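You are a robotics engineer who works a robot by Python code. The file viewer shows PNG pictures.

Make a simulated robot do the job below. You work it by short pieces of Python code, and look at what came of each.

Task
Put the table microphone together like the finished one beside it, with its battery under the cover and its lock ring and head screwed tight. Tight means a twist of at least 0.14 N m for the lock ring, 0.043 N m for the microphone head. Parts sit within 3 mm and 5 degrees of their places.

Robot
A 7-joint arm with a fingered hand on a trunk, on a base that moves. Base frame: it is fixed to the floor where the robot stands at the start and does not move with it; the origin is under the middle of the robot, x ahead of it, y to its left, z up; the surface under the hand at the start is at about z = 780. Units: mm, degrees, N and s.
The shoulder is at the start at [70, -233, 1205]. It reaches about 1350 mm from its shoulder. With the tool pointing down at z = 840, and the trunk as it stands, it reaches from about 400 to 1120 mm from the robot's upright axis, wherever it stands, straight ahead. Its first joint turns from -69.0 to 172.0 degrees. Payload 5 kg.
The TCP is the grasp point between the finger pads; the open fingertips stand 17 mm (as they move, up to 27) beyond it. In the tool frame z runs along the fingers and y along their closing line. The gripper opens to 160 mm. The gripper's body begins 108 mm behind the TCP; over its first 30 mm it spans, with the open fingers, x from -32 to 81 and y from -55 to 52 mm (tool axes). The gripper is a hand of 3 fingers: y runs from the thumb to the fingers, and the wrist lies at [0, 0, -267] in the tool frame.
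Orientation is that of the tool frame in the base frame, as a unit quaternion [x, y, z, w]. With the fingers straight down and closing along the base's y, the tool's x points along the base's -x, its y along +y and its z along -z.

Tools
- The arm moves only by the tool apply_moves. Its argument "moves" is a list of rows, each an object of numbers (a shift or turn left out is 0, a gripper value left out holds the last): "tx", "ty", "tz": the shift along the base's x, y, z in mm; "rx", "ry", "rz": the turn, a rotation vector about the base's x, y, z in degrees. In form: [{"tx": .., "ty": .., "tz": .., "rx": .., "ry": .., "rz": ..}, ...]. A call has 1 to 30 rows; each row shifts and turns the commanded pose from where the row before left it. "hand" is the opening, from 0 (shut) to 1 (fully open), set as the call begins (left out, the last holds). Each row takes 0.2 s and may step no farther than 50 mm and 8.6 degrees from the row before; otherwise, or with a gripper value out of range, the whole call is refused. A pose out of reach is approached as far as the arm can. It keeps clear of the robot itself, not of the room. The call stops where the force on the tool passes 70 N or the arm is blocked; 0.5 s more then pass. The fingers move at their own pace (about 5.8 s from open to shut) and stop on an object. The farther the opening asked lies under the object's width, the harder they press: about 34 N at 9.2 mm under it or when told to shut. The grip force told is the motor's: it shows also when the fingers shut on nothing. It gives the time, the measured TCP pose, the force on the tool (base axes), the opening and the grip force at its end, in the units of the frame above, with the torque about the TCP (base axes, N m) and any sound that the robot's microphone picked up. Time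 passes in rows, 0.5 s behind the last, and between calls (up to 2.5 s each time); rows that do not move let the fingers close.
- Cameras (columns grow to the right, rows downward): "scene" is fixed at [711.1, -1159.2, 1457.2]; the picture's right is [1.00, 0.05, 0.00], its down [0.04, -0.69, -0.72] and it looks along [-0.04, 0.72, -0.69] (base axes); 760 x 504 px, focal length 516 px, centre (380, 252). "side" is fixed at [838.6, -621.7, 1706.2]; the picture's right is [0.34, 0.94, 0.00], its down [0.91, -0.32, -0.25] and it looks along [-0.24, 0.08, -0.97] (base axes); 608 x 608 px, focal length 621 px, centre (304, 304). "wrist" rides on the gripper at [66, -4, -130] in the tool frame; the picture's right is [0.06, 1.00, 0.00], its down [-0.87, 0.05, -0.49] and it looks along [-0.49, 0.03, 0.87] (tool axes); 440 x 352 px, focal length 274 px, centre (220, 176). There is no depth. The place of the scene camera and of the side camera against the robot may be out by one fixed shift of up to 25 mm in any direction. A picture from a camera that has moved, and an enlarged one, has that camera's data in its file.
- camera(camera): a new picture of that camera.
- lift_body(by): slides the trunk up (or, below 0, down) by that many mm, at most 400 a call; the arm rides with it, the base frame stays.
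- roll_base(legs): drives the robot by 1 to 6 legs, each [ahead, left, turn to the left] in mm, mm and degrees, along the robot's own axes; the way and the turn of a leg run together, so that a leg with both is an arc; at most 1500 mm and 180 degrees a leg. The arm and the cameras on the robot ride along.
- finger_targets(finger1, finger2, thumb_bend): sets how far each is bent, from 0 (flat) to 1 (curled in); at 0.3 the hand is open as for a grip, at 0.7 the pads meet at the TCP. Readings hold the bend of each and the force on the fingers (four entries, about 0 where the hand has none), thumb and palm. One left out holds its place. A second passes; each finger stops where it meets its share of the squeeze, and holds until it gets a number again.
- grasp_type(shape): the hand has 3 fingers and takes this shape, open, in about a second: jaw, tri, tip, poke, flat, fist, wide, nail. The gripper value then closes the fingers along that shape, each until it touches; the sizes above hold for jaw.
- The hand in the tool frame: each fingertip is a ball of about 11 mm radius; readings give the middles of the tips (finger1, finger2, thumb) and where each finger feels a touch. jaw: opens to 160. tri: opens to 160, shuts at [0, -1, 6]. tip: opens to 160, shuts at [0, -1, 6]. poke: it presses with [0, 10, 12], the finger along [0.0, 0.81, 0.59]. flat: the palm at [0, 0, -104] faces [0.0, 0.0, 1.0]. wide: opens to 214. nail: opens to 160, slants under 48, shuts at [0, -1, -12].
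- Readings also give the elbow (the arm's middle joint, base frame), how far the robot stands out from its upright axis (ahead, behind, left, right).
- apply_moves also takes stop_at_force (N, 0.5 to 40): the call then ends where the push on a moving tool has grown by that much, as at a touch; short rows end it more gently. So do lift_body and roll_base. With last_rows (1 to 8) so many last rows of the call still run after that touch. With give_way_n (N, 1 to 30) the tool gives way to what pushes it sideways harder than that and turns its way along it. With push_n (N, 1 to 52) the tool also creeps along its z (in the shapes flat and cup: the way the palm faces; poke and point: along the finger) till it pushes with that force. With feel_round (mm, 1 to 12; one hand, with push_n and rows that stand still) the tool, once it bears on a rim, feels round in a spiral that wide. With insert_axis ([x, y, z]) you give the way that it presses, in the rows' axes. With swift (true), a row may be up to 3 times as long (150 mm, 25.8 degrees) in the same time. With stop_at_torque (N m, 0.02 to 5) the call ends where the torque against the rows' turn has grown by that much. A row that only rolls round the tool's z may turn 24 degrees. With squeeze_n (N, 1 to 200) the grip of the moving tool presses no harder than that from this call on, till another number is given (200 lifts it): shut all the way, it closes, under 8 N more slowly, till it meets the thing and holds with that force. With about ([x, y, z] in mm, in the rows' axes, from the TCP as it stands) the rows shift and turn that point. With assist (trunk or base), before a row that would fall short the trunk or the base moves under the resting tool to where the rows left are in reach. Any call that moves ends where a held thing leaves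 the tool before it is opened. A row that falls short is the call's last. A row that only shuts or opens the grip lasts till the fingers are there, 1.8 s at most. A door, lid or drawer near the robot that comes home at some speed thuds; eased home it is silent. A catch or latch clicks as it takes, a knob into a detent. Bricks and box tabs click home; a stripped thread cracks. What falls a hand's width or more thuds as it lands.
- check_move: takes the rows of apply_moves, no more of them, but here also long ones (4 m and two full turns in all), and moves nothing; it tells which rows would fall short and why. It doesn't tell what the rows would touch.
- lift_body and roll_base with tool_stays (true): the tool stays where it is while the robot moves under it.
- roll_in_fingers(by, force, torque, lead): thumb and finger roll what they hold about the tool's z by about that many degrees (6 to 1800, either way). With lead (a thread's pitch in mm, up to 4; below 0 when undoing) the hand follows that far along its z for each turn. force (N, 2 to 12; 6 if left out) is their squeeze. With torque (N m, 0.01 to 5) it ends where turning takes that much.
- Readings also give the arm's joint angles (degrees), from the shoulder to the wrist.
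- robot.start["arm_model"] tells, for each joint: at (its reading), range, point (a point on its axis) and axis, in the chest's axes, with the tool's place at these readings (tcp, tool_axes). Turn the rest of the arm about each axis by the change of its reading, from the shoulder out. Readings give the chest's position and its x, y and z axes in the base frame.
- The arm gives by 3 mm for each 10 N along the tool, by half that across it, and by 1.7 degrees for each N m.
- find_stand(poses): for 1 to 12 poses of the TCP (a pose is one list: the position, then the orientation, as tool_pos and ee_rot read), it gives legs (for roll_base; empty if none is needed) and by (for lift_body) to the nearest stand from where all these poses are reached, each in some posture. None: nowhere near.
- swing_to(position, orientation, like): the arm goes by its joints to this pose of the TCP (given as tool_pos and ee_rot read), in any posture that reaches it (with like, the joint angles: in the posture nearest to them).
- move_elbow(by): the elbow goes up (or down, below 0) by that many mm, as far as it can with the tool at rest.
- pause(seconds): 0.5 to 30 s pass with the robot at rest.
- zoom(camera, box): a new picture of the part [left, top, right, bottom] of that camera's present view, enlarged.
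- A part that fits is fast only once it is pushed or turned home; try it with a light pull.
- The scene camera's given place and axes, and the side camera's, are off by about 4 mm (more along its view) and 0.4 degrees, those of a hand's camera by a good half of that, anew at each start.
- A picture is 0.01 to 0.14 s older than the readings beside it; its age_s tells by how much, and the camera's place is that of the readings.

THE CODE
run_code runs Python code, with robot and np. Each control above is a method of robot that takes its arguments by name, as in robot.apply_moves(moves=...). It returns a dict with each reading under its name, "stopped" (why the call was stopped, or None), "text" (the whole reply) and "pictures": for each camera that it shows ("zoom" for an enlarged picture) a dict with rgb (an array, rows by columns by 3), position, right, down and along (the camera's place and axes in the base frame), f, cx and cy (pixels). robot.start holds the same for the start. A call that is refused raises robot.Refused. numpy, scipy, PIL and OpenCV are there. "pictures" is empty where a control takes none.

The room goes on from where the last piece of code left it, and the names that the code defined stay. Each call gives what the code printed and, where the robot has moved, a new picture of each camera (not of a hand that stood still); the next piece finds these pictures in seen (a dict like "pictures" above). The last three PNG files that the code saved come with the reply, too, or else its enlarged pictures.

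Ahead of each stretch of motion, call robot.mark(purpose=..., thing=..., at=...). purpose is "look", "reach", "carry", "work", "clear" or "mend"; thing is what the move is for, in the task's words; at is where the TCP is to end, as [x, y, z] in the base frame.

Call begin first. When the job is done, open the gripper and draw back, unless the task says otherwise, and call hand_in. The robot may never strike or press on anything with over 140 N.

Request:
begin()

```text
The code runs in /workdir/runs/start0.
time_s: 0.0
tool_pos: [558.8, -782.9, 1104.1]
ee_rot: [-0.001, 1.0, 0.0, 0.0]
wrist_force: [0.1, 0.4, 0.1]
torque: [-0.05, 0.0, -0.02]
finger_gap: 159.9
finger_force: 0.0
shape: jaw
bend: [0.3, 0.3, 0.3]
finger forces: [0.0, 0.0, 0.0, 0.0, 0.0, 0.1]
fingertips: [[15.5, 89.8, 7.0], [-15.2, 90.6, 7.4], [-0.4, -92.1, 5.2]]
joint angles: [-3.7, 119.8, 0.2, 93.8, -83.8, 29.1, 6.5]
elbow: [122.8, -722.5, 1478.9]
trunk travel left (down, up): [-595.0, 345.0]
robot x, y, heading: [0.0, -2.3, -0.0]
stands out: [607.0, 280.0, 280.0, 888.0]
chest position: [3.9, -8.0, 1204.5]
chest axes: [[1.0, 0.0, -0.0024], [0.0, 1.0, 0.0063], [0.0024, -0.0063, 1.0]]
at 0 s; pictures: scene, wrist, side
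```

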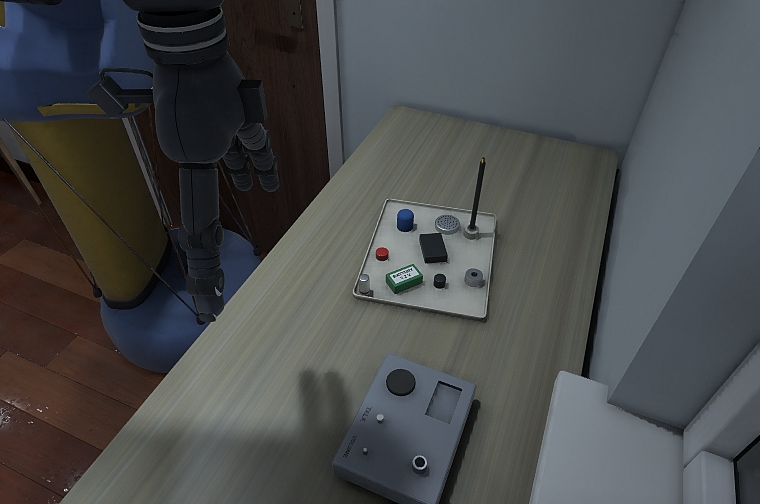

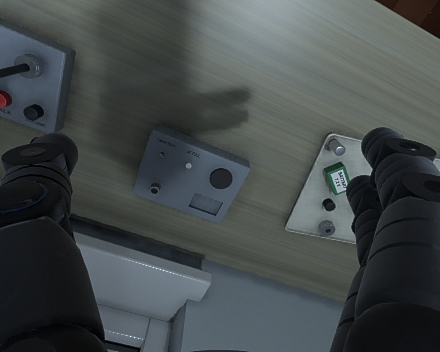

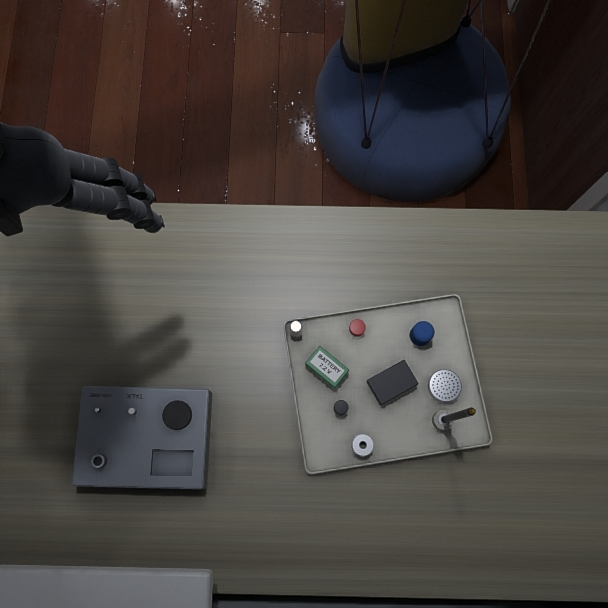

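```python
from PIL import Image
import json
print({k:v for k,v in robot.start.items() if k not in('pictures','text')})
def save(p,name,scale=1):
    im=Image.fromarray(p['rgb'])
    if scale!=1: im=im.resize((int(im.width*scale),int(im.height*scale)),Image.LANCZOS)
    im.save(name)
for k,p in robot.start['pictures'].items():
    print(k,{a:b for a,b in p.items() if a!='rgb'})
z1=robot.zoom(camera='side',box=[275,280,505,490])['pictures']['zoom']
z2=robot.zoom(camera='side',box=[60,360,230,510])['pictures']['zoom']
z3=robot.zoom(camera='scene',box=[340,140,520,330])['pictures']['zoom']
for z in (z1,z2,z3): print(z['rgb'].shape,{a:b for a,b in z.items() if a!='rgb'})
```

```text
{'stopped': None, 'time_s': 0.0, 'tool_pos': [558.8, -782.9, 1104.1], 'ee_rot': [-0.001, 1.0, 0.0, 0.0], 'wrist_force': [0.1, 0.4, 0.1], 'torque': [-0.05, 0.0, -0.02], 'finger_gap': 159.9, 'finger_force': 0.0, 'shape': 'jaw', 'bend': [0.3, 0.3, 0.3], 'finger forces': [0.0, 0.0, 0.0, 0.0, 0.0, 0.1], 'fingertips': [[15.5, 89.8, 7.0], [-15.2, 90.6, 7.4], [-0.4, -92.1, 5.2]], 'joint angles': [-3.7, 119.8, 0.2, 93.8, -83.8, 29.1, 6.5], 'elbow': [122.8, -722.5, 1478.9], 'trunk travel left (down, up)': [-595.0, 345.0], 'robot x, y, heading': [0.0, -2.3, -0.0], 'stands out': [607.0, 280.0, 280.0, 888.0], 'chest position': [3.9, -8.0, 1204.5], 'chest axes': [[1.0, 0.0, -0.0024], [0.0, 1.0, 0.0063], [0.0024, -0.0063, 1.0]], 'arm_model': {'at': [-3.66, 119.83, 0.23, 93.8, -83.81, 29.09, 6.48], 'range': [[-66.0, 170.0], [-23.0, 147.0], [-147.0, 147.0], [2.0, 144.0], [-84.0, 84.0], [-115.0, 115.0], [-172.0, 172.0]], 'point': [[67.1, -137.6, 1.6], [67.1, -225.6, 2.1], [72.3, -371.2, 86.7], [121.9, -710.9, 281.8], [547.2, -718.5, 261.9], [552.7, -765.0, 180.2], [552.9, -765.6, 125.2]], 'axis': [[0.0, -1.0, 0.0063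], [-0.9981, 0.0004, 0.0614], [0.0305, -0.8644, 0.5019], [0.0493, 0.5029, 0.863], [0.0966, -0.8624, 0.497], [0.9936, 0.1128, 0.0025], [0.0039, -0.012, -0.9999]], 'slides': [False, False, False, False, False, False, False], 'tcp': [553.7, -768.1, -86.5], 'tool_axes': [[-1.0, 0.0, -0.0039], [0.0, 0.9999, -0.012], [0.0039, -0.012, -0.9999]]}}
scene {'position': array([  711.1, -1159.2,  1457.2]), 'right': array([0.9985, 0.0542, 0.    ]), 'down': array([ 0.0376, -0.6931, -0.7199]), 'along': array([-0.039 ,  0.7188, -0.6941]), 'f': 516.4, 'cx': 380.0, 'cy': 252.0, 'age_s': 0.075}
wrist {'position': array([ 492.7, -786.8, 1234.6]), 'right': array([-0.0621,  0.9981, -0.    ]), 'down': array([0.8703, 0.0542, 0.4896]), 'along': array([ 0.4886,  0.0303, -0.8719]), 'f': 274.0, 'cx': 220.0, 'cy': 176.0, 'age_s': 0.106}
side {'position': array([ 838.6, -621.7, 1706.2]), 'right': array([0.3352, 0.9422, 0.    ]), 'down': array([ 0.9122, -0.3245, -0.2501]), 'along': array([-0.2356,  0.0838, -0.9682]), 'f': 621.3, 'cx': 304.0, 'cy': 304.0, 'age_s': 0.1}
(608, 608, 3) {'position': array([ 838.6, -621.7, 1706.2]), 'right': array([0.3352, 0.9422, 0.    ]), 'down': array([ 0.9122, -0.3245, -0.2501]), 'along': array([-0.2356,  0.0838, -0.9682]), 'f': 1642.4, 'cx': 76.7, 'cy': 89.9, 'age_s': 0.1}
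(608, 608, 3) {'position': array([ 838.6, -621.7, 1706.2]), 'right': array([0.3352, 0.9422, 0.    ]), 'down': array([ 0.9122, -0.3245, -0.2501]), 'along': array([-0.2356,  0.0838, -0.9682]), 'f': 2222.1, 'cx': 872.7, 'cy': -164.5, 'age_s': 0.1}
(504, 760, 3) {'position': array([  711.1, -1159.2,  1457.2]), 'right': array([0.9985, 0.0542, 0.    ]), 'down': array([ 0.0376, -0.6931, -0.7199]), 'along': array([-0.039 ,  0.7188, -0.6941]), 'f': 1369.8, 'cx': 247.4, 'cy': 297.1, 'age_s': 0.075}
at 0 s; pictures: 002_zoom.png, 003_zoom.png, 004_zoom.png
```

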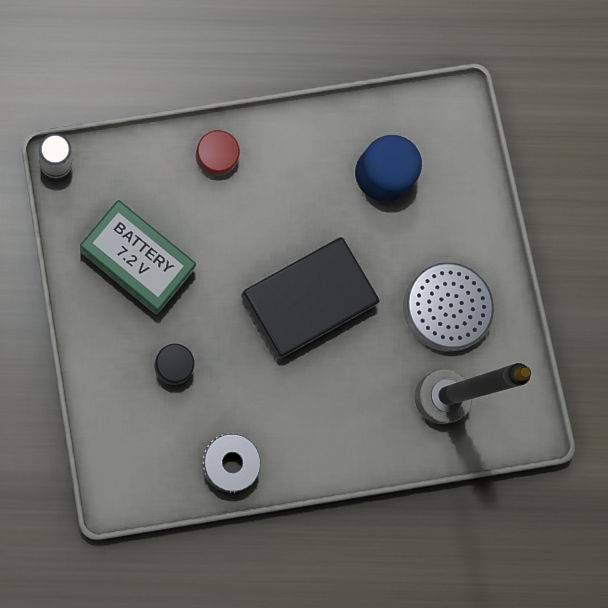

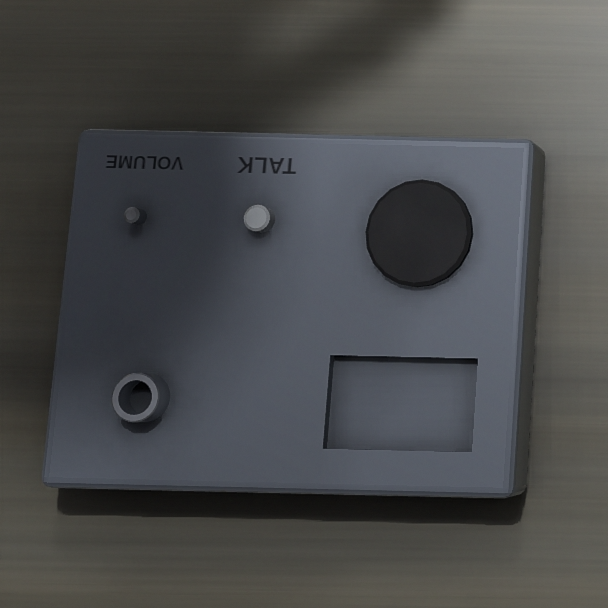

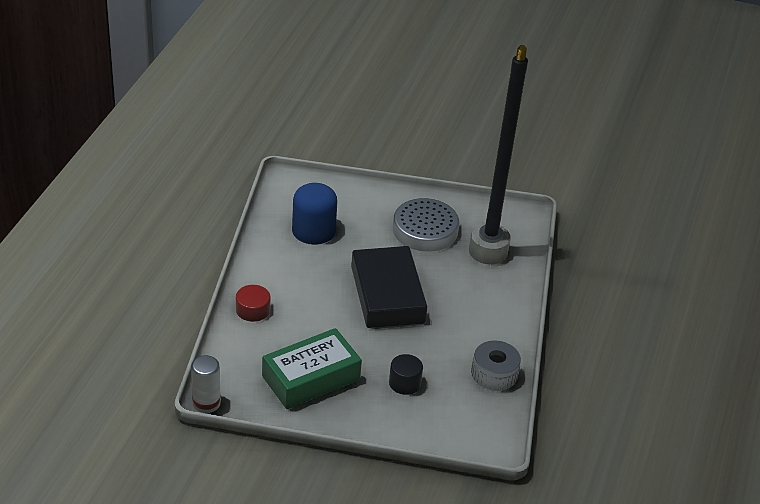

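```python
z4=robot.zoom(camera='wrist',box=[0,10,140,150])['pictures']['zoom']
z5=robot.zoom(camera='scene',box=[320,345,490,504])['pictures']['zoom']
z6=robot.zoom(camera='wrist',box=[120,115,260,230])['pictures']['zoom']
```

```text
at 0 s; pictures: 005_zoom.png, 006_zoom.png, 007_zoom.png
```

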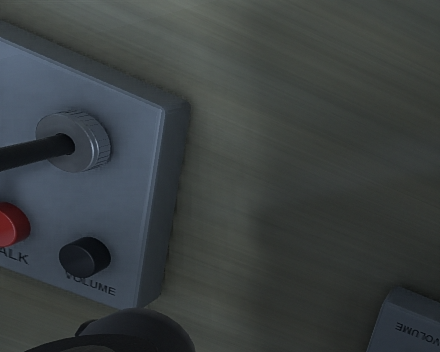

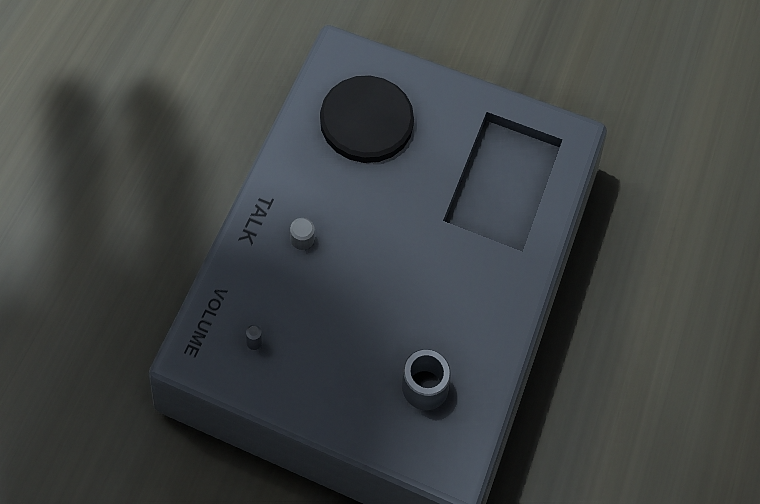

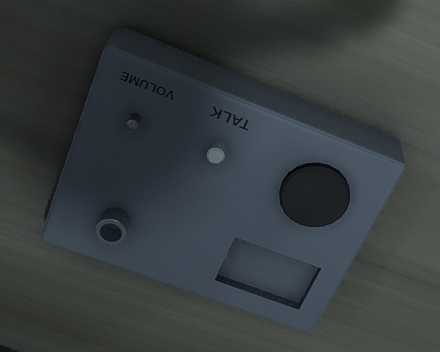

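```python
from scipy.spatial.transform import Rotation as Rot
np.set_printoptions(precision=2,suppress=True,linewidth=160)
def ray(p,u,v):
    d=np.array(p['along'])+np.array(p['right'])*(u-p['cx'])/p['f']+np.array(p['down'])*(v-p['cy'])/p['f']
    return np.array(p['position'],float),d/np.linalg.norm(d)
def onz(p,u,v,z):
    o,d=ray(p,u,v); return o+d*(z-o[2])/d[2]
def tri(*obs):
    A=np.zeros((3,3));b=np.zeros(3);rs=[]
    for p,u,v in obs:
        o,d=ray(p,u,v);M=np.eye(3)-np.outer(d,d);A+=M;b+=M@o;rs.append((o,M))
    X=np.linalg.solve(A,b)
    return X,[round(float(np.linalg.norm(M@(X-o))),2) for o,M in rs]
def proj(p,X):
    d=np.array(X,float)-p['position'];w=d@p['along']
    return np.array([p['cx']+p['f']*(d@p['right'])/w,p['cy']+p['f']*(d@p['down'])/w])
print('socket',tri((z2,135,397),(z5,427,371)), tri((z2,135,397),(z6,110,232)),tri((z5,427,371),(z6,110,232)))
print('talk',tri((z2,257,218),(z5,302,229)), tri((z2,257,218),(z6,215.5,155.5)),tri((z5,302,229),(z6,215.5,155.5)))
print('vol',tri((z2,131.5,215),(z5,253,331)))
print('spk',tri((z2,419.5,233),(z5,367,114)), tri((z2,419.5,233),(z6,315,197)))
for a,b in [((331,355),(487,112)),((478,359),(562,140)),((472,452),(524,250)),((323,448),(443,220))]:
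    print('pocket',tri((z2,*a),(z5,*b)))
print('head',tri((z1,55,150),(z3,205,364)))
print('red',tri((z1,218,151),(z3,253,295)))
print('knob',tri((z1,175,362),(z3,406,365)))
print('ring',tri((z1,232,462),(z3,497,356)))
print('grille',tri((z1,451,305),(z3,426,217)))
print('stemtop',tri((z1,523,373),(z3,522,47)))
print('blue',tri((z1,393,163),(z3,315,196)))
for a,b in [((343,237),(352,250)),((379,299),(409,247)),((280,358),(427,308)),((243,294),(366,312))]:
    print('cover',tri((z1,*a),(z3,*b)))
for a,b in [((119,200),(263,357)),((195,263),(336,329)),((157,311),(361,359)),((81,248),(286,390))]:
    print('batt',tri((z1,*a),(z3,*b)))
```

```text
socket (array([ 742.66, -883.12,  840.4 ]), [1.79, 1.79]) (array([ 742.16, -880.04,  851.3 ]), [0.54, 0.54]) (array([ 745.61, -883.52,  843.54]), [1.88, 1.88])
talk (array([ 691.98, -823.22,  832.97]), [1.44, 1.44]) (array([ 693.41, -821.99,  847.73]), [2.37, 2.37]) (array([ 695.28, -826.3 ,  841.47]), [2.34, 2.34])
vol (array([ 675.  , -868.39,  834.69]), [1.59, 1.59])
spk (array([ 717.84, -765.8 ,  830.13]), [1.01, 1.01]) (array([ 719.08, -767.54,  839.69]), [3.58, 3.58])
pocket (array([ 760.78, -799.  ,  890.3 ]), [4.98, 4.98])
pocket (array([ 787.1 , -764.35,  822.74]), [18.21, 18.21])
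pocket (array([ 796.63, -783.72,  748.67]), [2.38, 2.38])
pocket (array([ 766.78, -819.92,  834.35]), [15.62, 15.62])
head (array([ 652.38, -568.13,  826.29]), [0.17, 0.17])
red (array([ 678.6 , -480.6 ,  803.97]), [0.48, 0.48])
knob (array([ 781.1 , -544.77,  807.96]), [0.2, 0.2])
ring (array([ 840.66, -534.64,  809.15]), [0.37, 0.37])
grille (array([ 801.56, -390.39,  802.85]), [1.19, 1.19])
stemtop (array([ 846.67, -413.99,  967.26]), [1.25, 1.25])
blue (array([ 719.73, -395.3 ,  823.11]), [1.25, 1.25])
cover (array([ 747.09, -432.91,  805.92]), [1.04, 1.04])
cover (array([ 786.6 , -427.36,  806.07]), [0.01, 0.01])
cover (array([ 797.54, -490.13,  807.02]), [0.79, 0.79])
cover (array([ 757.27, -496.35,  806.81]), [1.88, 1.88])
batt (array([ 687.68, -543.07,  808.53]), [0.2, 0.2])
batt (array([ 734.93, -515.87,  809.67]), [0.28, 0.28])
batt (array([ 752.02, -544.66,  811.73]), [0.51, 0.51])
batt (array([ 704.77, -571.77,  808.74]), [0.95, 0.95])
at 0 s; pictures: none, as the robot has not moved
```

```python
w0=robot.start['pictures']['wrist']
print('ring',onz(z4,66,143,848),'knob',onz(z4,78,257,842),'red',onz(z4,0,225,842), 'corner',onz(z4,165,106,826),onz(z4,137,308,826))
print('base corners top')
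for uv in [(80,131),(530,141),(510,495),(43,484)]: print(onz(z2,*uv,823))
for uv in [(331,355),(478,359),(472,452),(323,448)]: print('pocket',onz(z2,*uv,823))
for uv in [(443,220),(487,112),(562,140),(524,250)]: print('pocket',onz(z5,*uv,823))
s0=robot.start['pictures']['side'];c0=robot.start['pictures']['scene']
print('table edge',onz(s0,170,204,785),onz(s0,600,211,785),onz(s0,220,594,785),onz(s0,600,600,785))
print(robot.start['text'][:3000])
```

```text
ring [  560.06 -1039.33   848.  ] knob [  623.64 -1053.83   842.  ] red [  607.69 -1092.77   842.  ] corner [ 541.38 -994.77  826.  ] [  659.61 -1036.82   826.  ]
base corners top
[ 632.35 -882.28  823.  ]
[ 695.99 -715.19  823.  ]
[ 822.01 -762.6   823.  ]
[ 758.4  -929.37  823.  ]
pocket [ 749.09 -812.46  823.  ]
pocket [ 769.61 -759.29  823.  ]
pocket [ 802.03 -771.62  823.  ]
pocket [ 781.47 -824.99  823.  ]
pocket [ 752.14 -810.91  823.  ]
pocket [ 772.07 -757.68  823.  ]
pocket [ 804.45 -769.98  823.  ]
pocket [ 785.59 -822.63  823.  ]
table edge [ 387.19 -688.39  785.  ] [628.34 -46.42 785.  ] [ 961.6  -787.31  785.  ] [1142.48 -301.39  785.  ]
time_s: 0.0
tool_pos: [558.8, -782.9, 1104.1]
ee_rot: [-0.001, 1.0, 0.0, 0.0]
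wrist_force: [0.1, 0.4, 0.1]
torque: [-0.05, 0.0, -0.02]
finger_gap: 159.9
finger_force: 0.0
shape: jaw
bend: [0.3, 0.3, 0.3]
finger forces: [0.0, 0.0, 0.0, 0.0, 0.0, 0.1]
fingertips: [[15.5, 89.8, 7.0], [-15.2, 90.6, 7.4], [-0.4, -92.1, 5.2]]
joint angles: [-3.7, 119.8, 0.2, 93.8, -83.8, 29.1, 6.5]
elbow: [122.8, -722.5, 1478.9]
trunk travel left (down, up): [-595.0, 345.0]
robot x, y, heading: [0.0, -2.3, -0.0]
stands out: [607.0, 280.0, 280.0, 888.0]
chest position: [3.9, -8.0, 1204.5]
chest axes: [[1.0, 0.0, -0.0024], [0.0, 1.0, 0.0063], [0.0024, -0.0063, 1.0]]
at 0 s; pictures: none, as the robot has not moved
```

```python
R0=Rot.from_quat([0,1,0,0])
def Ry(yaw): return Rot.from_euler('z',yaw,degrees=True)*R0
def pose(p,yaw): return list(map(float,p))+list(map(float,Ry(yaw).as_quat()))
P=[pose((781,-545,805),-90),pose((675,-868,840),-90),pose((720,-544,805),-150),pose((775,-792,835),-111),pose((846,-414,960),-90),pose((846,-414,1020),-90),pose((743,-883,1080),-90),pose((743,-883,845),-90),pose((743,-883,845),-170),pose((743,-883,845),60),pose((840,-535,805),-90),pose((720,-395,815),-90)]
print(robot.find_stand(poses=P)['text'])
cur=np.array(robot.start['tool_pos'])
for p,y in [((781,-545,805),-90),((675,-868,840),-90),((720,-544,805),-150),((720,-544,805),30),((775,-792,835),-111),((846,-414,960),-90),((743,-883,1080),-90),((743,-883,845),-90)]:
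    d=np.array(p)-cur
    r=robot.check_move(moves=[dict(tx=d[0],ty=d[1],tz=d[2],rz=y)])
    print(p,y,{k:v for k,v in r.items() if k not in('pictures',)})
```

```text
legs: [[75.0, -75.0, 0.0]]
by: 0.0
(781, -545, 805) -90 {'stopped': None, 'text': 'every row is in reach\nfingertips at the last pose, as now bent (base frame): [[870.0, -528.0, 801.0], [870.0, -558.0, 801.0], [688.0, -543.0, 803.0]]', 'every row is in reach': '', 'fingertips at the last pose, as now bent (base frame)': [[870.0, -528.0, 801.0], [870.0, -558.0, 801.0], [688.0, -543.0, 803.0]]}
(675, -868, 840) -90 {'stopped': None, 'text': 'every row is in reach\nfingertips at the last pose, as now bent (base frame): [[764.0, -851.0, 836.0], [764.0, -881.0, 836.0], [582.0, -866.0, 838.0]]', 'every row is in reach': '', 'fingertips at the last pose, as now bent (base frame)': [[764.0, -851.0, 836.0], [764.0, -881.0, 836.0], [582.0, -866.0, 838.0]]}
(720, -544, 805) -150 {'stopped': None, 'text': 'would fall short: row 1 (row 1: joint 1, 7 at its end (1 is at the shoulder); short by 28.0 mm and 10.0 degrees; another posture of the arm reaches the last pose; with assist the robot looks for a place from which the rows are in reach)\nfingertips at the last pose, as now bent (base frame): [[777.0, -613.0, 801.0], [751.0, -628.0, 801.0], [673.0, -463.0, 803.0]]', 'would fall short': 'row 1 (row 1: joint 1, 7 at its end (1 is at the shoulder); short by 28.0 mm and 10.0 degrees; another posture of the arm reaches the last pose; with assist the robot looks for a place from which the rows are in reach)', 'fingertips at the last pose, as now bent (base frame)': [[777.0, -613.0, 801.0], [751.0, -628.0, 801.0], [673.0, -463.0, 803.0]]}
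(720, -544, 805) 30 {'stopped': None, 'text': 'every row is in reach\nfingertips at the last pose, as now bent (base frame): [[661.0, -472.0, 801.0], [687.0, -457.0, 801.0], [765.0, -622.0, 803.0]]', 'every row is in reach': '', 'fingertips at the last pose, as now bent (base frame)': [[661.0, -472.0, 801.0], [687.0, -457.0, 801.0], [765.0, -622.0, 803.0]]}
(775, -792, 835) -111 {'stopped': None, 'text': 'every row is in reach\nfingertips at the last pose, as now bent (base frame): [[863.0, -808.0, 831.0], [853.0, -836.0, 831.0], [688.0, -757.0, 833.0]]', 'every row is in reach': '', 'fingertips at the last pose, as now bent (base frame)': [[863.0, -808.0, 831.0], [853.0, -836.0, 831.0], [688.0, -757.0, 833.0]]}
(846, -414, 960) -90 {'stopped': None, 'text': 'every row is in reach\nfingertips at the last pose, as now bent (base frame): [[935.0, -397.0, 956.0], [935.0, -427.0, 956.0], [753.0, -412.0, 958.0]]', 'every row is in reach': '', 'fingertips at the last pose, as now bent (base frame)': [[935.0, -397.0, 956.0], [935.0, -427.0, 956.0], [753.0, -412.0, 958.0]]}
(743, -883, 1080) -90 {'stopped': None, 'text': 'every row is in reach\nfingertips at the last pose, as now bent (base frame): [[832.0, -866.0, 1076.0], [832.0, -896.0, 1076.0], [650.0, -881.0, 1078.0]]', 'every row is in reach': '', 'fingertips at the last pose, as now bent (base frame)': [[832.0, -866.0, 1076.0], [832.0, -896.0, 1076.0], [650.0, -881.0, 1078.0]]}
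(743, -883, 845) -90 {'stopped': None, 'text': 'every row is in reach\nfingertips at the last pose, as now bent (base frame): [[832.0, -866.0, 841.0], [832.0, -896.0, 841.0], [650.0, -881.0, 843.0]]', 'every row is in reach': '', 'fingertips at the last pose, as now bent (base frame)': [[832.0, -866.0, 841.0], [832.0, -896.0, 841.0], [650.0, -881.0, 843.0]]}
at 0 s; pictures: scene, wrist, side
```

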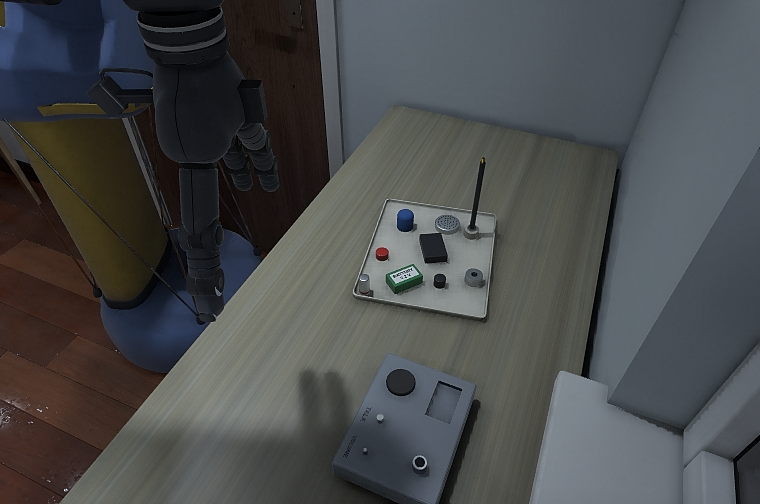

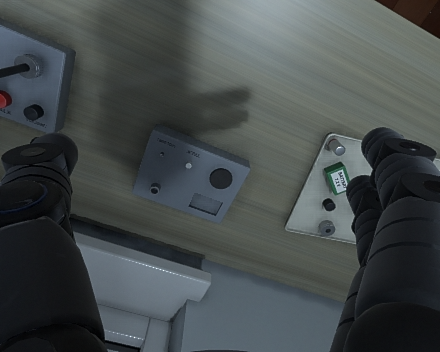

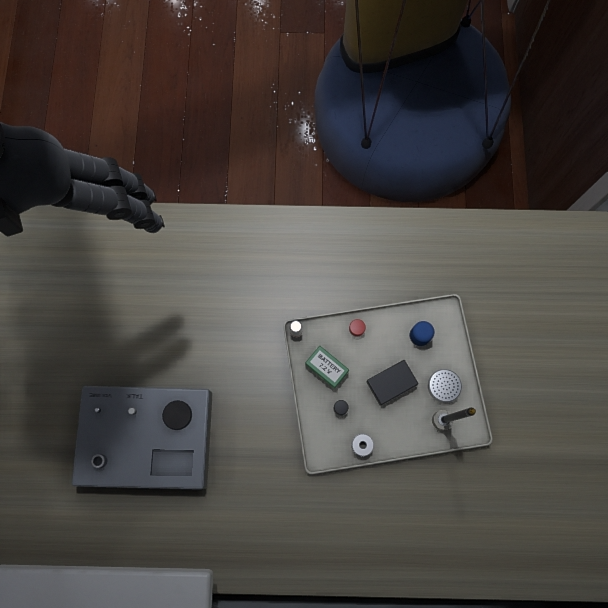

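```python
def zoom(cam,box): return robot.zoom(camera=cam,box=[float(b) for b in box])['pictures']['zoom']
def zoom_at(cam,X,k=6,base=None):
    p=base if base is not None else (robot.start['pictures'][cam] if cam!='wrist' else robot.camera(camera='wrist')['pictures']['wrist'])
    H,W=p['rgb'].shape[:2]
    u,v=proj(p,X);w=W/k/2;h=H/k/2
    u=min(max(u,w),W-w);v=min(max(v,h),H-h)
    return zoom(cam,[u-w,v-h,u+w,v+h])
sa=zoom_at('scene',(710,-535,800));sb=zoom_at('scene',(790,-410,805));sc=zoom_at('scene',(805,-510,800))
save(sa,'a.png',2);save(sb,'b.png',2);save(sc,'c.png',2)
```

```text
at 0 s; pictures: a.png, b.png, c.png
```

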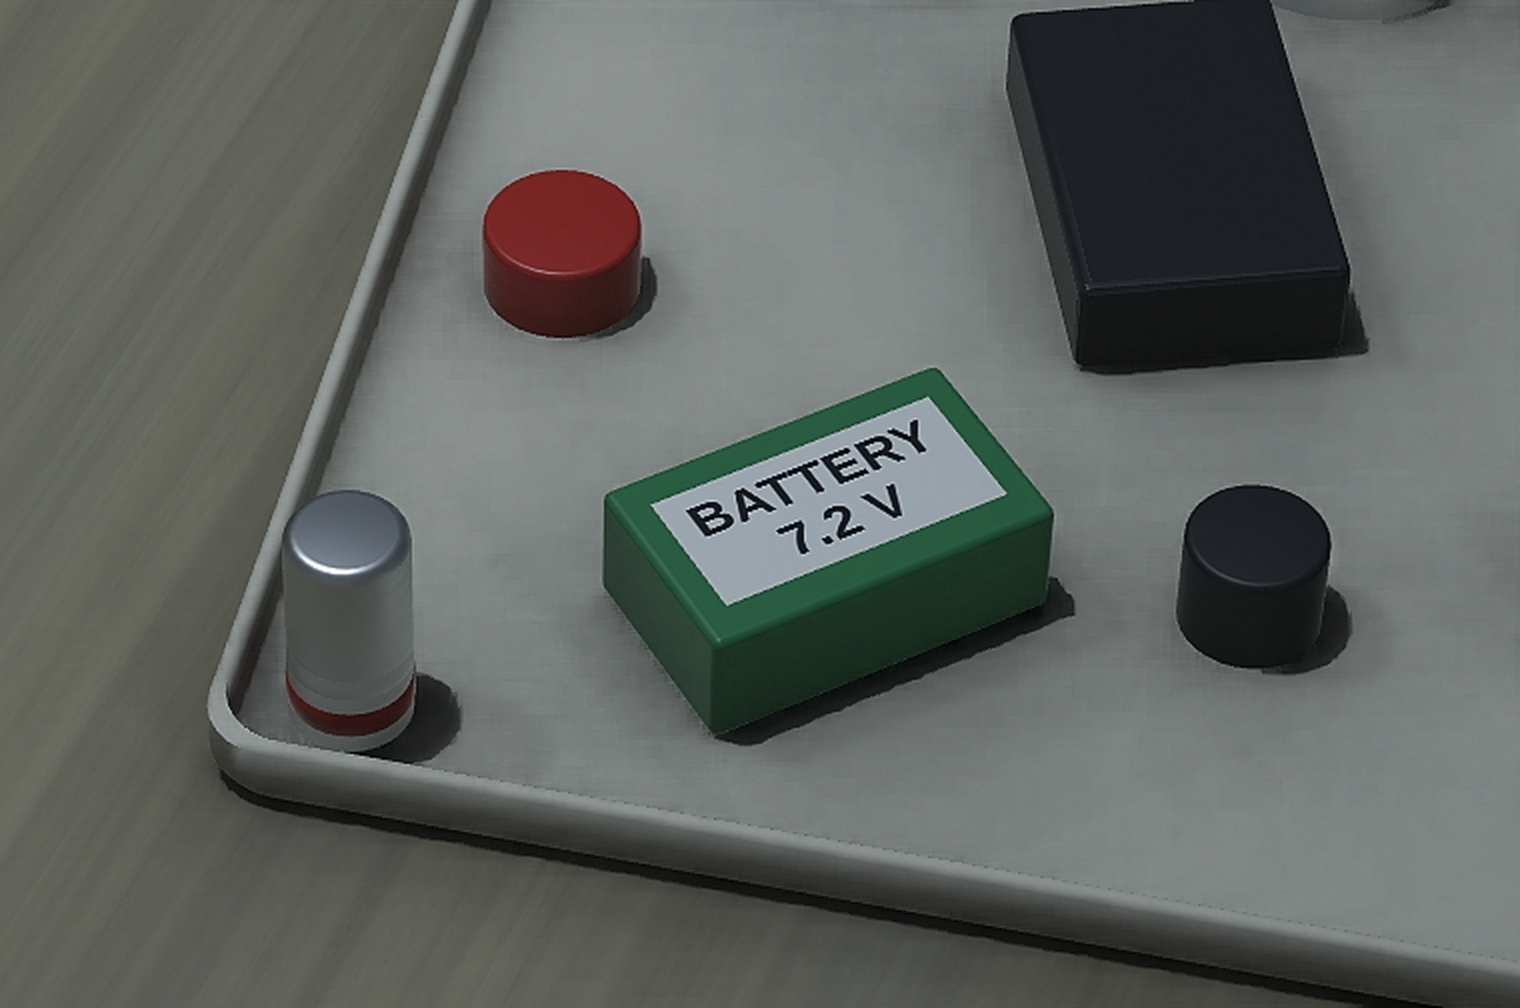

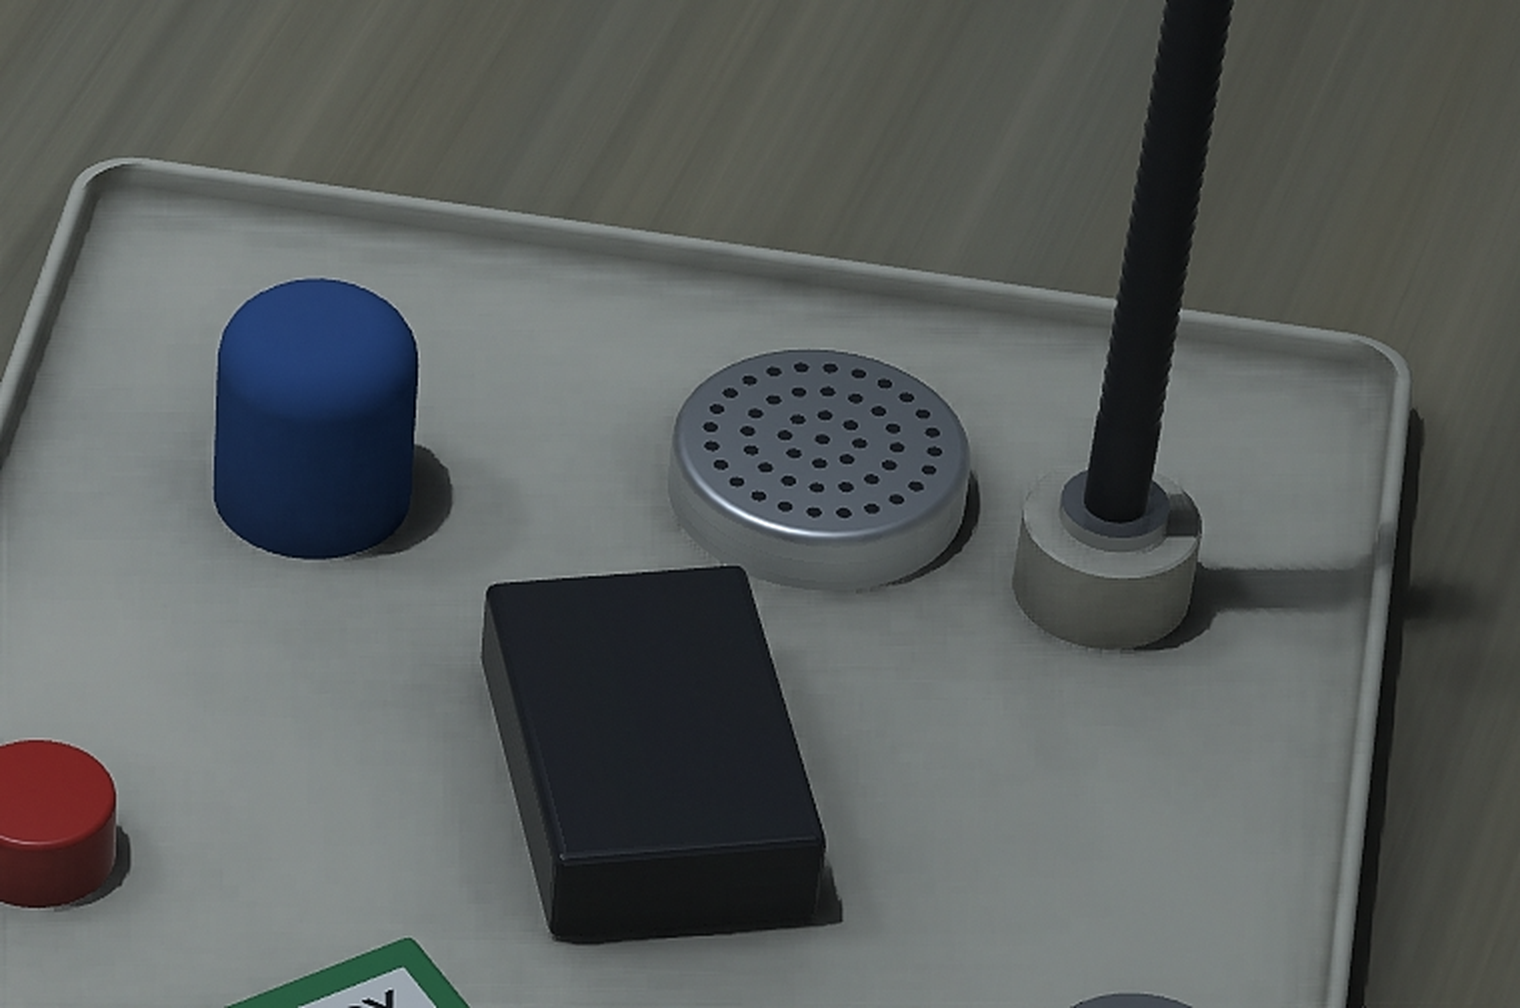

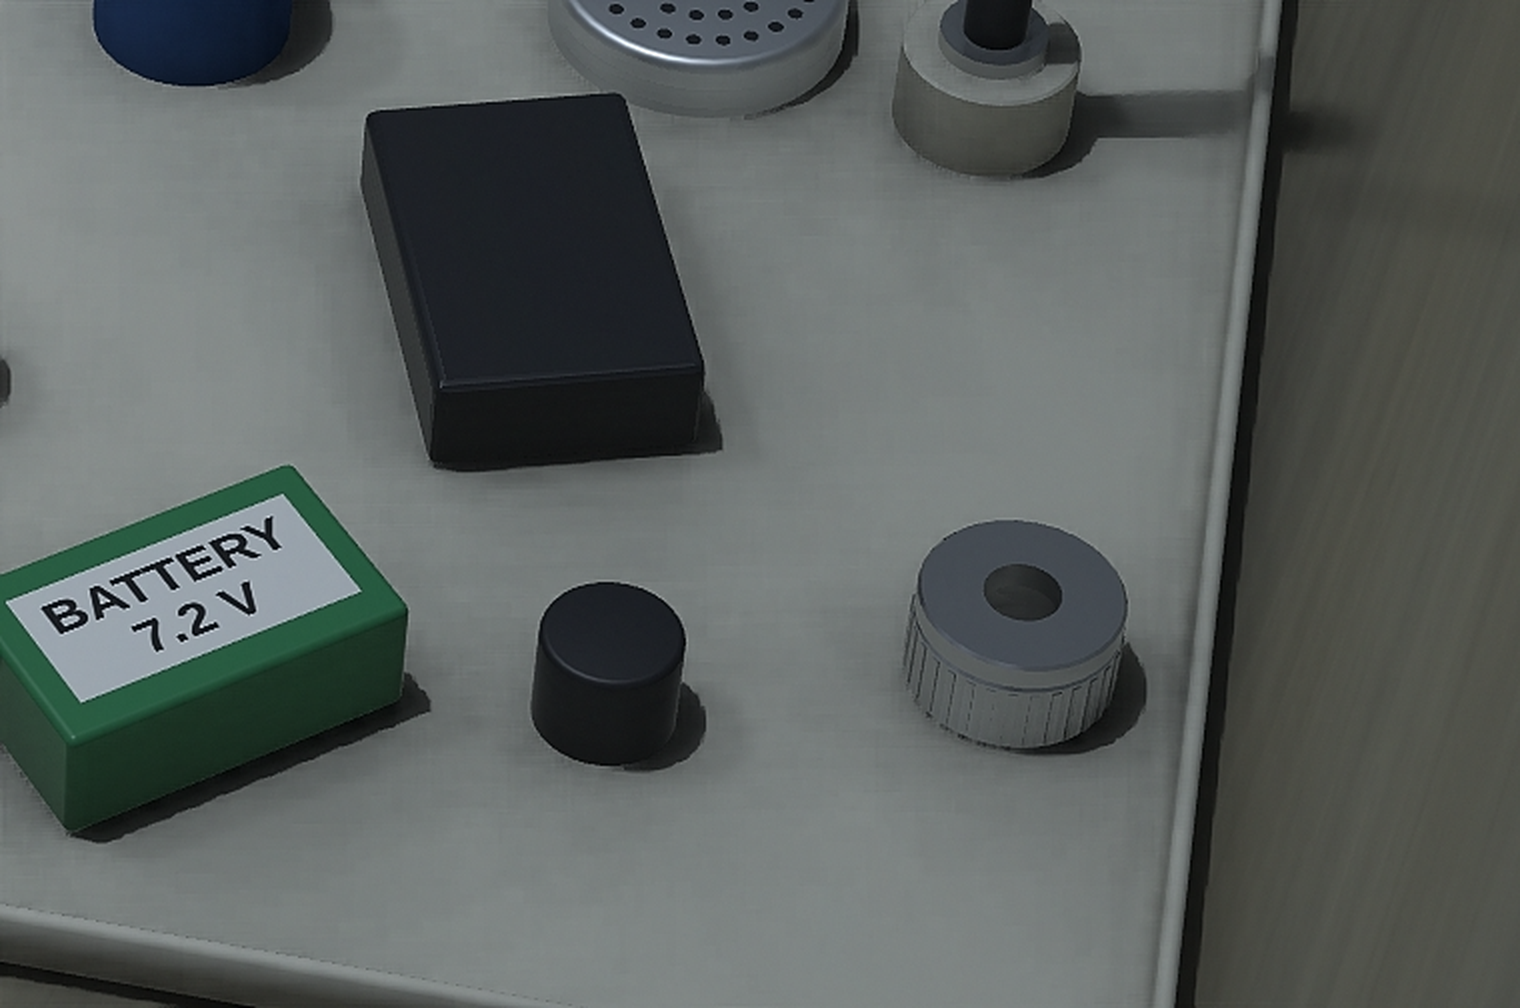

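```python
AM=robot.start['arm_model']
Q0=np.array(AM['at']);LIM=np.array(AM['range']);PT=np.array(AM['point']);AX=np.array(AM['axis']);AX=AX/np.linalg.norm(AX,axis=1)[:,None]
TC=np.array(AM['tcp']);TA=np.array(AM['tool_axes']).T
def fk(q):
    R=np.eye(3);t=np.zeros(3);ps=[];ax=[]
    for i in range(7):
        ps.append(R@PT[i]+t);ax.append(R@AX[i])
        Ri=Rot.from_rotvec(AX[i]*np.radians(q[i]-Q0[i])).as_matrix()
        t=R@(PT[i]-Ri@PT[i])+t;R=R@Ri
    return R@TC+t,R@TA,np.array(ps),np.array(ax)
def ik(p,Rm,q,chest,head=0,it=60):
    Rc=Rot.from_euler('z',head,degrees=True).as_matrix()
    p=Rc.T@(np.array(p)-chest);Rm=Rc.T@Rm;q=np.array(q,float)
    mid=LIM.mean(1);half=(LIM[:,1]-LIM[:,0])/2
    for k in range(it):
        x,R,ps,ax=fk(q)
        e=np.r_[(p-x)/300,Rot.from_matrix(Rm@R.T).as_rotvec()]
        J=np.vstack([np.cross(ax,x-ps).T/300,ax.T])
        Jp=J.T@np.linalg.inv(J@J.T+1e-3*np.eye(6))
        s=(q-mid)/half
        dq=Jp@e+(np.eye(7)-np.linalg.pinv(J)@J)@(-0.15*s**5)*(k<it-8)
        dq*=min(1,0.25/max(1e-9,abs(dq).max()))
        q=np.clip(q+np.degrees(dq),LIM[:,0],LIM[:,1])
    x,R,ps,ax=fk(q)
    return q,np.linalg.norm(p-x),np.degrees(Rot.from_matrix(Rm@R.T).magnitude()),(Rc@ps.T).T+chest
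def Rt(yaw,tilt=0):
    # tilt>0 leans the wrist toward the camera side (tool +x)
    return Rot.from_euler('z',yaw,degrees=True)*Rot.from_euler('y',-tilt,degrees=True)*R0
print(Rt(0,28).as_matrix())
print('sill',tri((s0,213,570),(c0,560,372)))
for ch,hd in [((4,-8,1204),0),((100,-200,1204),0),((100,-300,1204),0),((100,-200,1350),0),((60,-300,1350),0)]:
    ch=np.array(ch,float);print('chest',ch,hd)
    q=Q0.copy()
    for p,y,t in [((743,-883,840),y,28) for y in (0,30,60,90,60,30,0,-30,-60,-90,-120)]+[((743,-883,1080),-90,0),((743,-883,1030),-30,28),((675,-868,840),-90,0),((846,-414,1000),-90,0),((720,-395,810),-90,0),((652,-568,810),-90,0),((720,-544,810),-150,0),((720,-544,810),-60,0),((720,-544,810),30,0)]:
        q,ep,er,ps=ik(p,Rt(y,t).as_matrix(),q,ch,hd)
        print('  ',p,y,t,q.round(0),round(ep,1),round(er,1),'elbow',ps[3].round(0))
```

```text
.0 elbow [ 181. -982. 1290.]
   (743, -883, 840) 30 28 [  8. 100. -26. 104. -43.  13. -13.] 0.0 0.0 elbow [ 188. -981. 1295.]
   (743, -883, 840) 60 28 [-21. 105.  -3.  95. -43.  33. -42.] 0.0 0.0 elbow [ 255. -967. 1334.]
   (743, -883, 840) 90 28 [-39. 119.   0.  86. -37.  51. -67.] 0.0 0.0 elbow [ 365. -917. 1395.]
   (743, -883, 840) 60 28 [-21. 106.  -4.  95. -42.  34. -41.] 0.0 0.0 elbow [ 257. -965. 1339.]
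   (743, -883, 840) 30 28 [  6. 101. -25. 104. -42.  14. -13.] 0.0 0.0 elbow [ 191. -980. 1302.]
   (743, -883, 840) 0 28 [  9. 101. -27. 112. -43.  -6.  19.] 0.0 0.0 elbow [ 186. -980. 1304.]
   (743, -883, 840) -30 28 [ 23.  88. -26. 115. -70. -26.  51.] 0.0 0.0 elbow [ 213. -986. 1187.]
   (743, -883, 840) -60 28 [  96.   79. -102.  112.  -84.  -29.   93.] 6.5 1.1 elbow [ 308. -970. 1216.]
   (743, -883, 840) -90 28 [ 120.   65. -136.  105.  -84.  -15.  128.] 7.5 1.2 elbow [ 408. -922. 1316.]
   (743, -883, 840) -120 28 [ 121.   55. -145.   95.  -84.    2.  152.] 4.7 0.7 elbow [ 475. -872. 1357.]
   (743, -883, 1080) -90 0 [ 153.   64. -147.   93.  -84.   23.  105.] 58.6 8.5 elbow [ 313. -922. 1428.]
   (743, -883, 1030) -30 28 [116.  87. -97. 115. -84. -14.  56.] 40.2 6.5 elbow [ 232. -984. 1235.]
   (675, -868, 840) -90 0 [ 103.   84. -105.  104.  -84.    1.  111.] 20.0 3.2 elbow [ 264. -980. 1222.]
   (846, -414, 1000) -90 0 [ 121.   38. -118.  106.  -76.   22.  155.] 0.0 0.0 elbow [ 573. -740. 1437.]
   (720, -395, 810) -90 0 [ 103.   43. -113.  123.  -73.    1.  168.] 0.0 0.0 elbow [ 593. -783. 1293.]
   (652, -568, 810) -90 0 [ 104.   65. -113.  129.  -78.   -2.  152.] 0.0 0.0 elbow [ 430. -920. 1261.]
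   (720, -544, 810) -150 0 [ 93.  60. -99. 120. -84.  -2. 172.] 0.1 38.1 elbow [ 481. -893. 1219.]
   (720, -544, 810) -60 0 [ 105.   58. -114.  121.  -76.    1.  121.] 0.0 0.0 elbow [ 486. -884. 1277.]
   (720, -544, 810) 30 0 [ 105.   58. -115.  121.  -75.    1.   31.] 0.0 0.0 elbow [ 486. -883. 1279.]
chest [ 100. -300. 1204.] 0
   (743, -883, 840) 0 28 [  1.  91.  -9. 121. -57. -16.  26.] 0.0 0.0 elbow [  204. -1087.  1218.]
   (743, -883, 840) 30 28 [ -2. 100. -14. 114. -43.   5.  -4.] 0.0 0.0 elbow [  207. -1080.  1294.]
   (743, -883, 840) 60 28 [-22. 106.   0. 105. -41.  25. -33.] 0.0 0.0 elbow [  260. -1065.  1337.]
   (743, -883, 840) 90 28 [-37. 118.   5.  97. -37.  43. -59.] 0.0 0.0 elbow [  356. -1020.  1398.]
   (743, -883, 840) 60 28 [-22. 106.  -0. 105. -40.  25. -32.] 0.0 0.0 elbow [  261. -1064.  1340.]
   (743, -883, 840) 30 28 [ -1.  99. -14. 114. -45.   5.  -5.] 0.0 0.0 elbow [  204. -1082.  1284.]
   (743, -883, 840) 0 28 [ -9.  98.  -5. 121. -49. -14.  28.] 0.0 0.0 elbow [  216. -1081.  1280.]
   (743, -883, 840) -30 28 [-31. 116.   7. 124. -48. -22.  73.] 0.0 0.0 elbow [  328. -1028.  1401.]
   (743, -883, 840) -60 28 [-43. 128.  15. 121. -59. -18. 115.] 0.0 0.0 elbow [ 435. -958. 1447.]
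   (743, -883, 840) -90 28 [-49. 136.  19. 114. -67.  -4. 145.] 0.0 0.0 elbow [ 502. -904. 1453.]
   (743, -883, 840) -120 28 [-53. 139.  21. 104. -71.  12. 166.] 0.0 0.0 elbow [ 537. -879. 1440.]
   (743, -883, 1080) -90 0 [-19. 131.   9. 105. -65.  34. 124.] 0.0 0.0 elbow [ 321. -940. 1554.]
   (743, -883, 1030) -30 28 [ -9. 122.   4. 125. -58.  -5.  75.] 0.0 0.0 elbow [ 253. -996. 1503.]
   (675, -868, 840) -90 0 [-31. 119.   8. 116. -56.  11. 130.] 0.0 0.0 elbow [  341. -1013.  1427.]
   (846, -414, 1000) -90 0 [-59. 147.  62. 105. -72.  24. 163.] 36.1 4.3 elbow [ 593. -802. 1450.]
   (720, -395, 810) -90 0 [-66. 147.  58. 122. -62.   4. 172.] 55.7 4.9 elbow [ 621. -804. 1389.]
   (652, -568, 810) -90 0 [-55. 138.  36. 132. -52.   1. 168.] 0.0 0.0 elbow [ 537. -885. 1431.]
   (720, -544, 810) -150 0 [-66. 135.  58. 123. -69.   2. 172.] 52.2 52.5 elbow [ 558. -899. 1362.]
   (720, -544, 810) -60 0 [-58. 142.  39. 124. -52.   6. 136.] 0.0 0.0 elbow [ 570. -850. 1429.]
   (720, -544, 810) 30 0 [-57. 143.  38. 124. -51.   6.  47.] 0.0 0.0 elbow [ 570. -845. 1435.]
chest [ 100. -200. 1350.] 0
   (743, -883, 840) 0 28 [  8.  90. -34. 106. -38. -13.  10.] 0.0 0.0 elbow [ 201. -987. 1339.]
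   (743, -883, 840) 30 28 [ 10.  89. -34.  98. -41.   6. -22.] 0.0 0.0 elbow [ 204. -987. 1327.]
   (743, -883, 840) 60 28 [ 33.  82. -49.  86. -60.  19. -58.] 0.0 0.0 elbow [ 247. -978. 1280.]
   (743, -883, 840) 90 28 [ 75.  75. -94.  74. -72.  30. -91.] 0.0 0.0 elbow [ 343. -958. 1305.]
   (743, -883, 840) 60 28 [ 59.  84. -79.  87. -54.  22. -55.] 0.0 0.0 elbow [ 255. -980. 1311.]
   (743, -883, 840) 30 28 [ 47.  89. -72.  98. -40.   7. -21.] 0.0 0.0 elbow [ 207. -987. 1335.]
   (743, -883, 840) 0 28 [ 41.  90. -67. 106. -38. -13.  10.] 0.0 0.0 elbow [ 202. -987. 1339.]
   (743, -883, 840) -30 28 [ 41.  85. -63. 110. -51. -31.  44.] 0.0 0.0 elbow [ 233. -983. 1307.]
   (743, -883, 840) -60 28 [ 62.  77. -81. 106. -73. -38.  87.] 0.0 0.0 elbow [ 315. -964. 1285.]
   (743, -883, 840) -90 28 [  90.   67. -114.   99.  -82.  -27.  126.] 0.0 0.0 elbow [ 423. -927. 1340.]
   (743, -883, 840) -120 28 [  96.   58. -126.   88.  -84.   -9.  151.] 1.7 0.3 elbow [ 491. -886. 1370.]
   (743, -883, 1080) -90 0 [ 130.   74. -131.   95.  -84.   10.  108.] 19.9 3.2 elbow [ 322. -957. 1454.]
   (743, -883, 1030) -30 28 [ 89.  89. -88. 115. -74. -23.  53.] 0.0 0.0 elbow [ 214. -986. 1356.]
   (675, -868, 840) -90 0 [ 73.  82. -91. 100. -74.  -5. 108.] 0.0 0.0 elbow [ 282. -976. 1322.]
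   (846, -414, 1000) -90 0 [ 106.   39. -113.  105.  -74.    9.  155.] 0.0 0.0 elbow [ 609. -753. 1469.]
   (720, -395, 810) -90 0 [  85.   43. -107.  116.  -72.  -12.  161.] 0.0 0.0 elbow [ 601. -781. 1304.]
   (652, -568, 810) -90 0 [  80.   64. -104.  122.  -73.  -15.  146.] 0.0 0.0 elbow [ 441. -914. 1300.]
   (720, -544, 810) -150 0 [ 65.  58. -81. 113. -84. -16. 172.] 0.1 31.0 elbow [ 469. -883. 1224.]
   (720, -544, 810) -60 0 [  84.   57. -106.  114.  -71.  -11.  115.] 0.0 0.0 elbow [ 498. -879. 1309.]
   (720, -544, 810) 30 0 [  85.   57. -108.  114.  -71.  -11.   25.] 0.0 0.0 elbow [ 500. -878. 1314.]
chest [  60. -300. 1350.] 0
   (743, -883, 840) 0 28 [-50. 115.   6. 112. -17. -15.  31.] 0.0 0.0 elbow [  338. -1030.  1484.]
   (743, -883, 840) 30 28 [-49. 113.   4. 105. -13.   4.   0.] 0.0 0.0 elbow [  320. -1040.  1476.]
   (743, -883, 840) 60 28 [-53. 118.   5.  97. -11.  25. -25.] 0.0 0.0 elbow [  362. -1020.  1484.]
   (743, -883, 840) 90 28 [-60. 125.   7.  88. -14.  42. -50.] 0.0 0.0 elbow [ 430. -980. 1487.]
   (743, -883, 840) 60 28 [-54. 118.   5.  97. -12.  25. -25.] 0.0 0.0 elbow [  361. -1021.  1482.]
   (743, -883, 840) 30 28 [-49. 113.   4. 105. -13.   4.   0.] 0.0 0.0 elbow [  319. -1040.  1475.]
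   (743, -883, 840) 0 28 [-50. 116.   5. 112. -17. -15.  31.] 0.0 0.0 elbow [  339. -1030.  1484.]
   (743, -883, 840) -30 28 [-56. 124.  11. 114. -30. -27.  73.] 0.0 0.0 elbow [ 413. -986. 1503.]
   (743, -883, 840) -60 28 [-63. 133.  19. 110. -48. -23. 114.] 0.0 0.0 elbow [ 490. -928. 1504.]
   (743, -883, 840) -90 28 [-66. 140.  22. 103. -59.  -8. 145.] 8.8 0.6 elbow [ 541. -876. 1502.]
   (743, -883, 840) -120 28 [-66. 145.  21.  93. -61.  11. 168.] 40.8 2.9 elbow [ 567. -838. 1513.]
   (743, -883, 1080) -90 0 [-35. 127.  16. 103. -59.  24. 126.] 0.0 0.0 elbow [ 355. -966. 1619.]
   (743, -883, 1030) -30 28 [-31. 119.  11. 120. -49. -17.  74.] 0.0 0.0 elbow [  305. -1010.  1578.]
   (675, -868, 840) -90 0 [-55. 123.  14. 107. -42.   6. 130.] 0.0 0.0 elbow [ 405. -989. 1509.]
   (846, -414, 1000) -90 0 [-66. 147.  58. 100. -64.  15. 162.] 78.2 7.3 elbow [ 581. -804. 1535.]
   (720, -395, 810) -90 0 [-66. 147.  45. 113. -48.  -2. 172.] 165.7 13.0 elbow [ 581. -808. 1528.]
   (652, -568, 810) -90 0 [-66. 146.  28. 121. -39.  -5. 164.] 23.1 1.8 elbow [ 575. -822. 1519.]
   (720, -544, 810) -150 0 [-66. 142.  53. 113. -64.  -5. 172.] 196.9 51.4 elbow [ 559. -844. 1523.]
   (720, -544, 810) -60 0 [-66. 147.  32. 113. -40.   0. 133.] 51.7 4.4 elbow [ 580. -814. 1522.]
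   (720, -544, 810) 30 0 [-66. 147.  32. 113. -40.   0.  43.] 51.3 4.4 elbow [ 580. -814. 1522.]
at 0 s; pictures: none, as the robot has not moved
```

```python
print(Rt(0,28).as_matrix())
print('sill',tri((s0,213,570),(c0,560,372)))
ch=np.array([4,-8,1204.5]);q=Q0.copy()
L=[((743,-883,840),y,28) for y in (0,30,60,30,0,-30,-60,-90,-120)]+[((743,-883,1080),-90,0),((743,-883,1030),-30,28),((675,-868,840),-90,0),((846,-414,1000),-90,0),((720,-395,810),-90,0),((652,-568,810),-90,0),((720,-544,810),-60,0),((720,-544,810),30,0)]
for p,y,t in L:
    q,ep,er,ps=ik(p,Rt(y,t).as_matrix(),Q0,ch,0)
    print(p,y,t,q.round(0),round(ep,1),round(er,1))
def chk(L,p0,Rs):
    rows=[];p0=np.array(p0,float)
    for p,y,t in L:
        R=Rt(y,t);rv=(R*Rs.inv()).as_rotvec(degrees=True);d=np.array(p)-p0
        rows.append(dict(tx=d[0],ty=d[1],tz=d[2],rx=rv[0],ry=rv[1],rz=rv[2]));p0=np.array(p,float);Rs=R
    return robot.check_move(moves=rows)['text'].split('\n')[0]
print(chk([((743,-883,1030),0,28)]+[((743,-883,840),y,28) for y in (0,30,45,60)],cur,R0))
print(chk([((743,-883,1030),0,28)]+[((743,-883,840),y,28) for y in (0,-30,-60,-90,-105,-120)],cur,R0))
```

```text
[[-0.88  0.    0.47]
 [ 0.    1.    0.  ]
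 [-0.47  0.   -0.88]]
sill (array([ 922.34, -771.17,  878.26]), [2.34, 2.34])
(743, -883, 840) 0 28 [-33. 108.   3.  81. -32.  16.  11.] 0.0 0.0
(743, -883, 840) 30 28 [-42. 112.   3.  71. -24.  39. -13.] 0.0 0.0
(743, -883, 840) 60 28 [-56. 119.   4.  57. -14.  62. -33.] 0.0 0.0
(743, -883, 840) 30 28 [-42. 112.   3.  71. -24.  39. -13.] 0.0 0.0
(743, -883, 840) 0 28 [-33. 108.   3.  81. -32.  16.  11.] 0.0 0.0
(743, -883, 840) -30 28 [-36. 111.   5.  87. -37.   0.  44.] 0.0 0.0
(743, -883, 840) -60 28 [-45. 120.   9.  86. -46.  -4.  80.] 0.0 0.0
(743, -883, 840) -90 28 [-55. 130.  12.  77. -56.   5. 111.] 0.0 0.0
(743, -883, 840) -120 28 [-64. 138.  12.  63. -64.  24. 133.] 0.0 0.0
(743, -883, 1080) -90 0 [-41. 137.  -4.  59. -57.  57.  94.] 0.0 0.0
(743, -883, 1030) -30 28 [-18. 116.   2.  87. -51.   8.  42.] 0.0 0.0
(675, -868, 840) -90 0 [-45. 122.   4.  75. -50.  33. 101.] 0.0 0.0
(846, -414, 1000) -90 0 [-50. 143.  36.  88. -64.  32. 134.] 0.0 0.0
(720, -395, 810) -90 0 [-56. 136.  32. 108. -52.  13. 146.] 0.0 0.0
(652, -568, 810) -90 0 [-44. 124.  16. 108. -52.  13. 130.] 0.0 0.0
(720, -544, 810) -60 0 [-51. 131.  20. 101. -48.  18. 103.] 0.0 0.0
(720, -544, 810) 30 0 [-50. 132.  19. 101. -47.  18.  13.] 0.0 0.0
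every row is in reach
every row is in reach
at 0 s; pictures: scene, wrist, side
```

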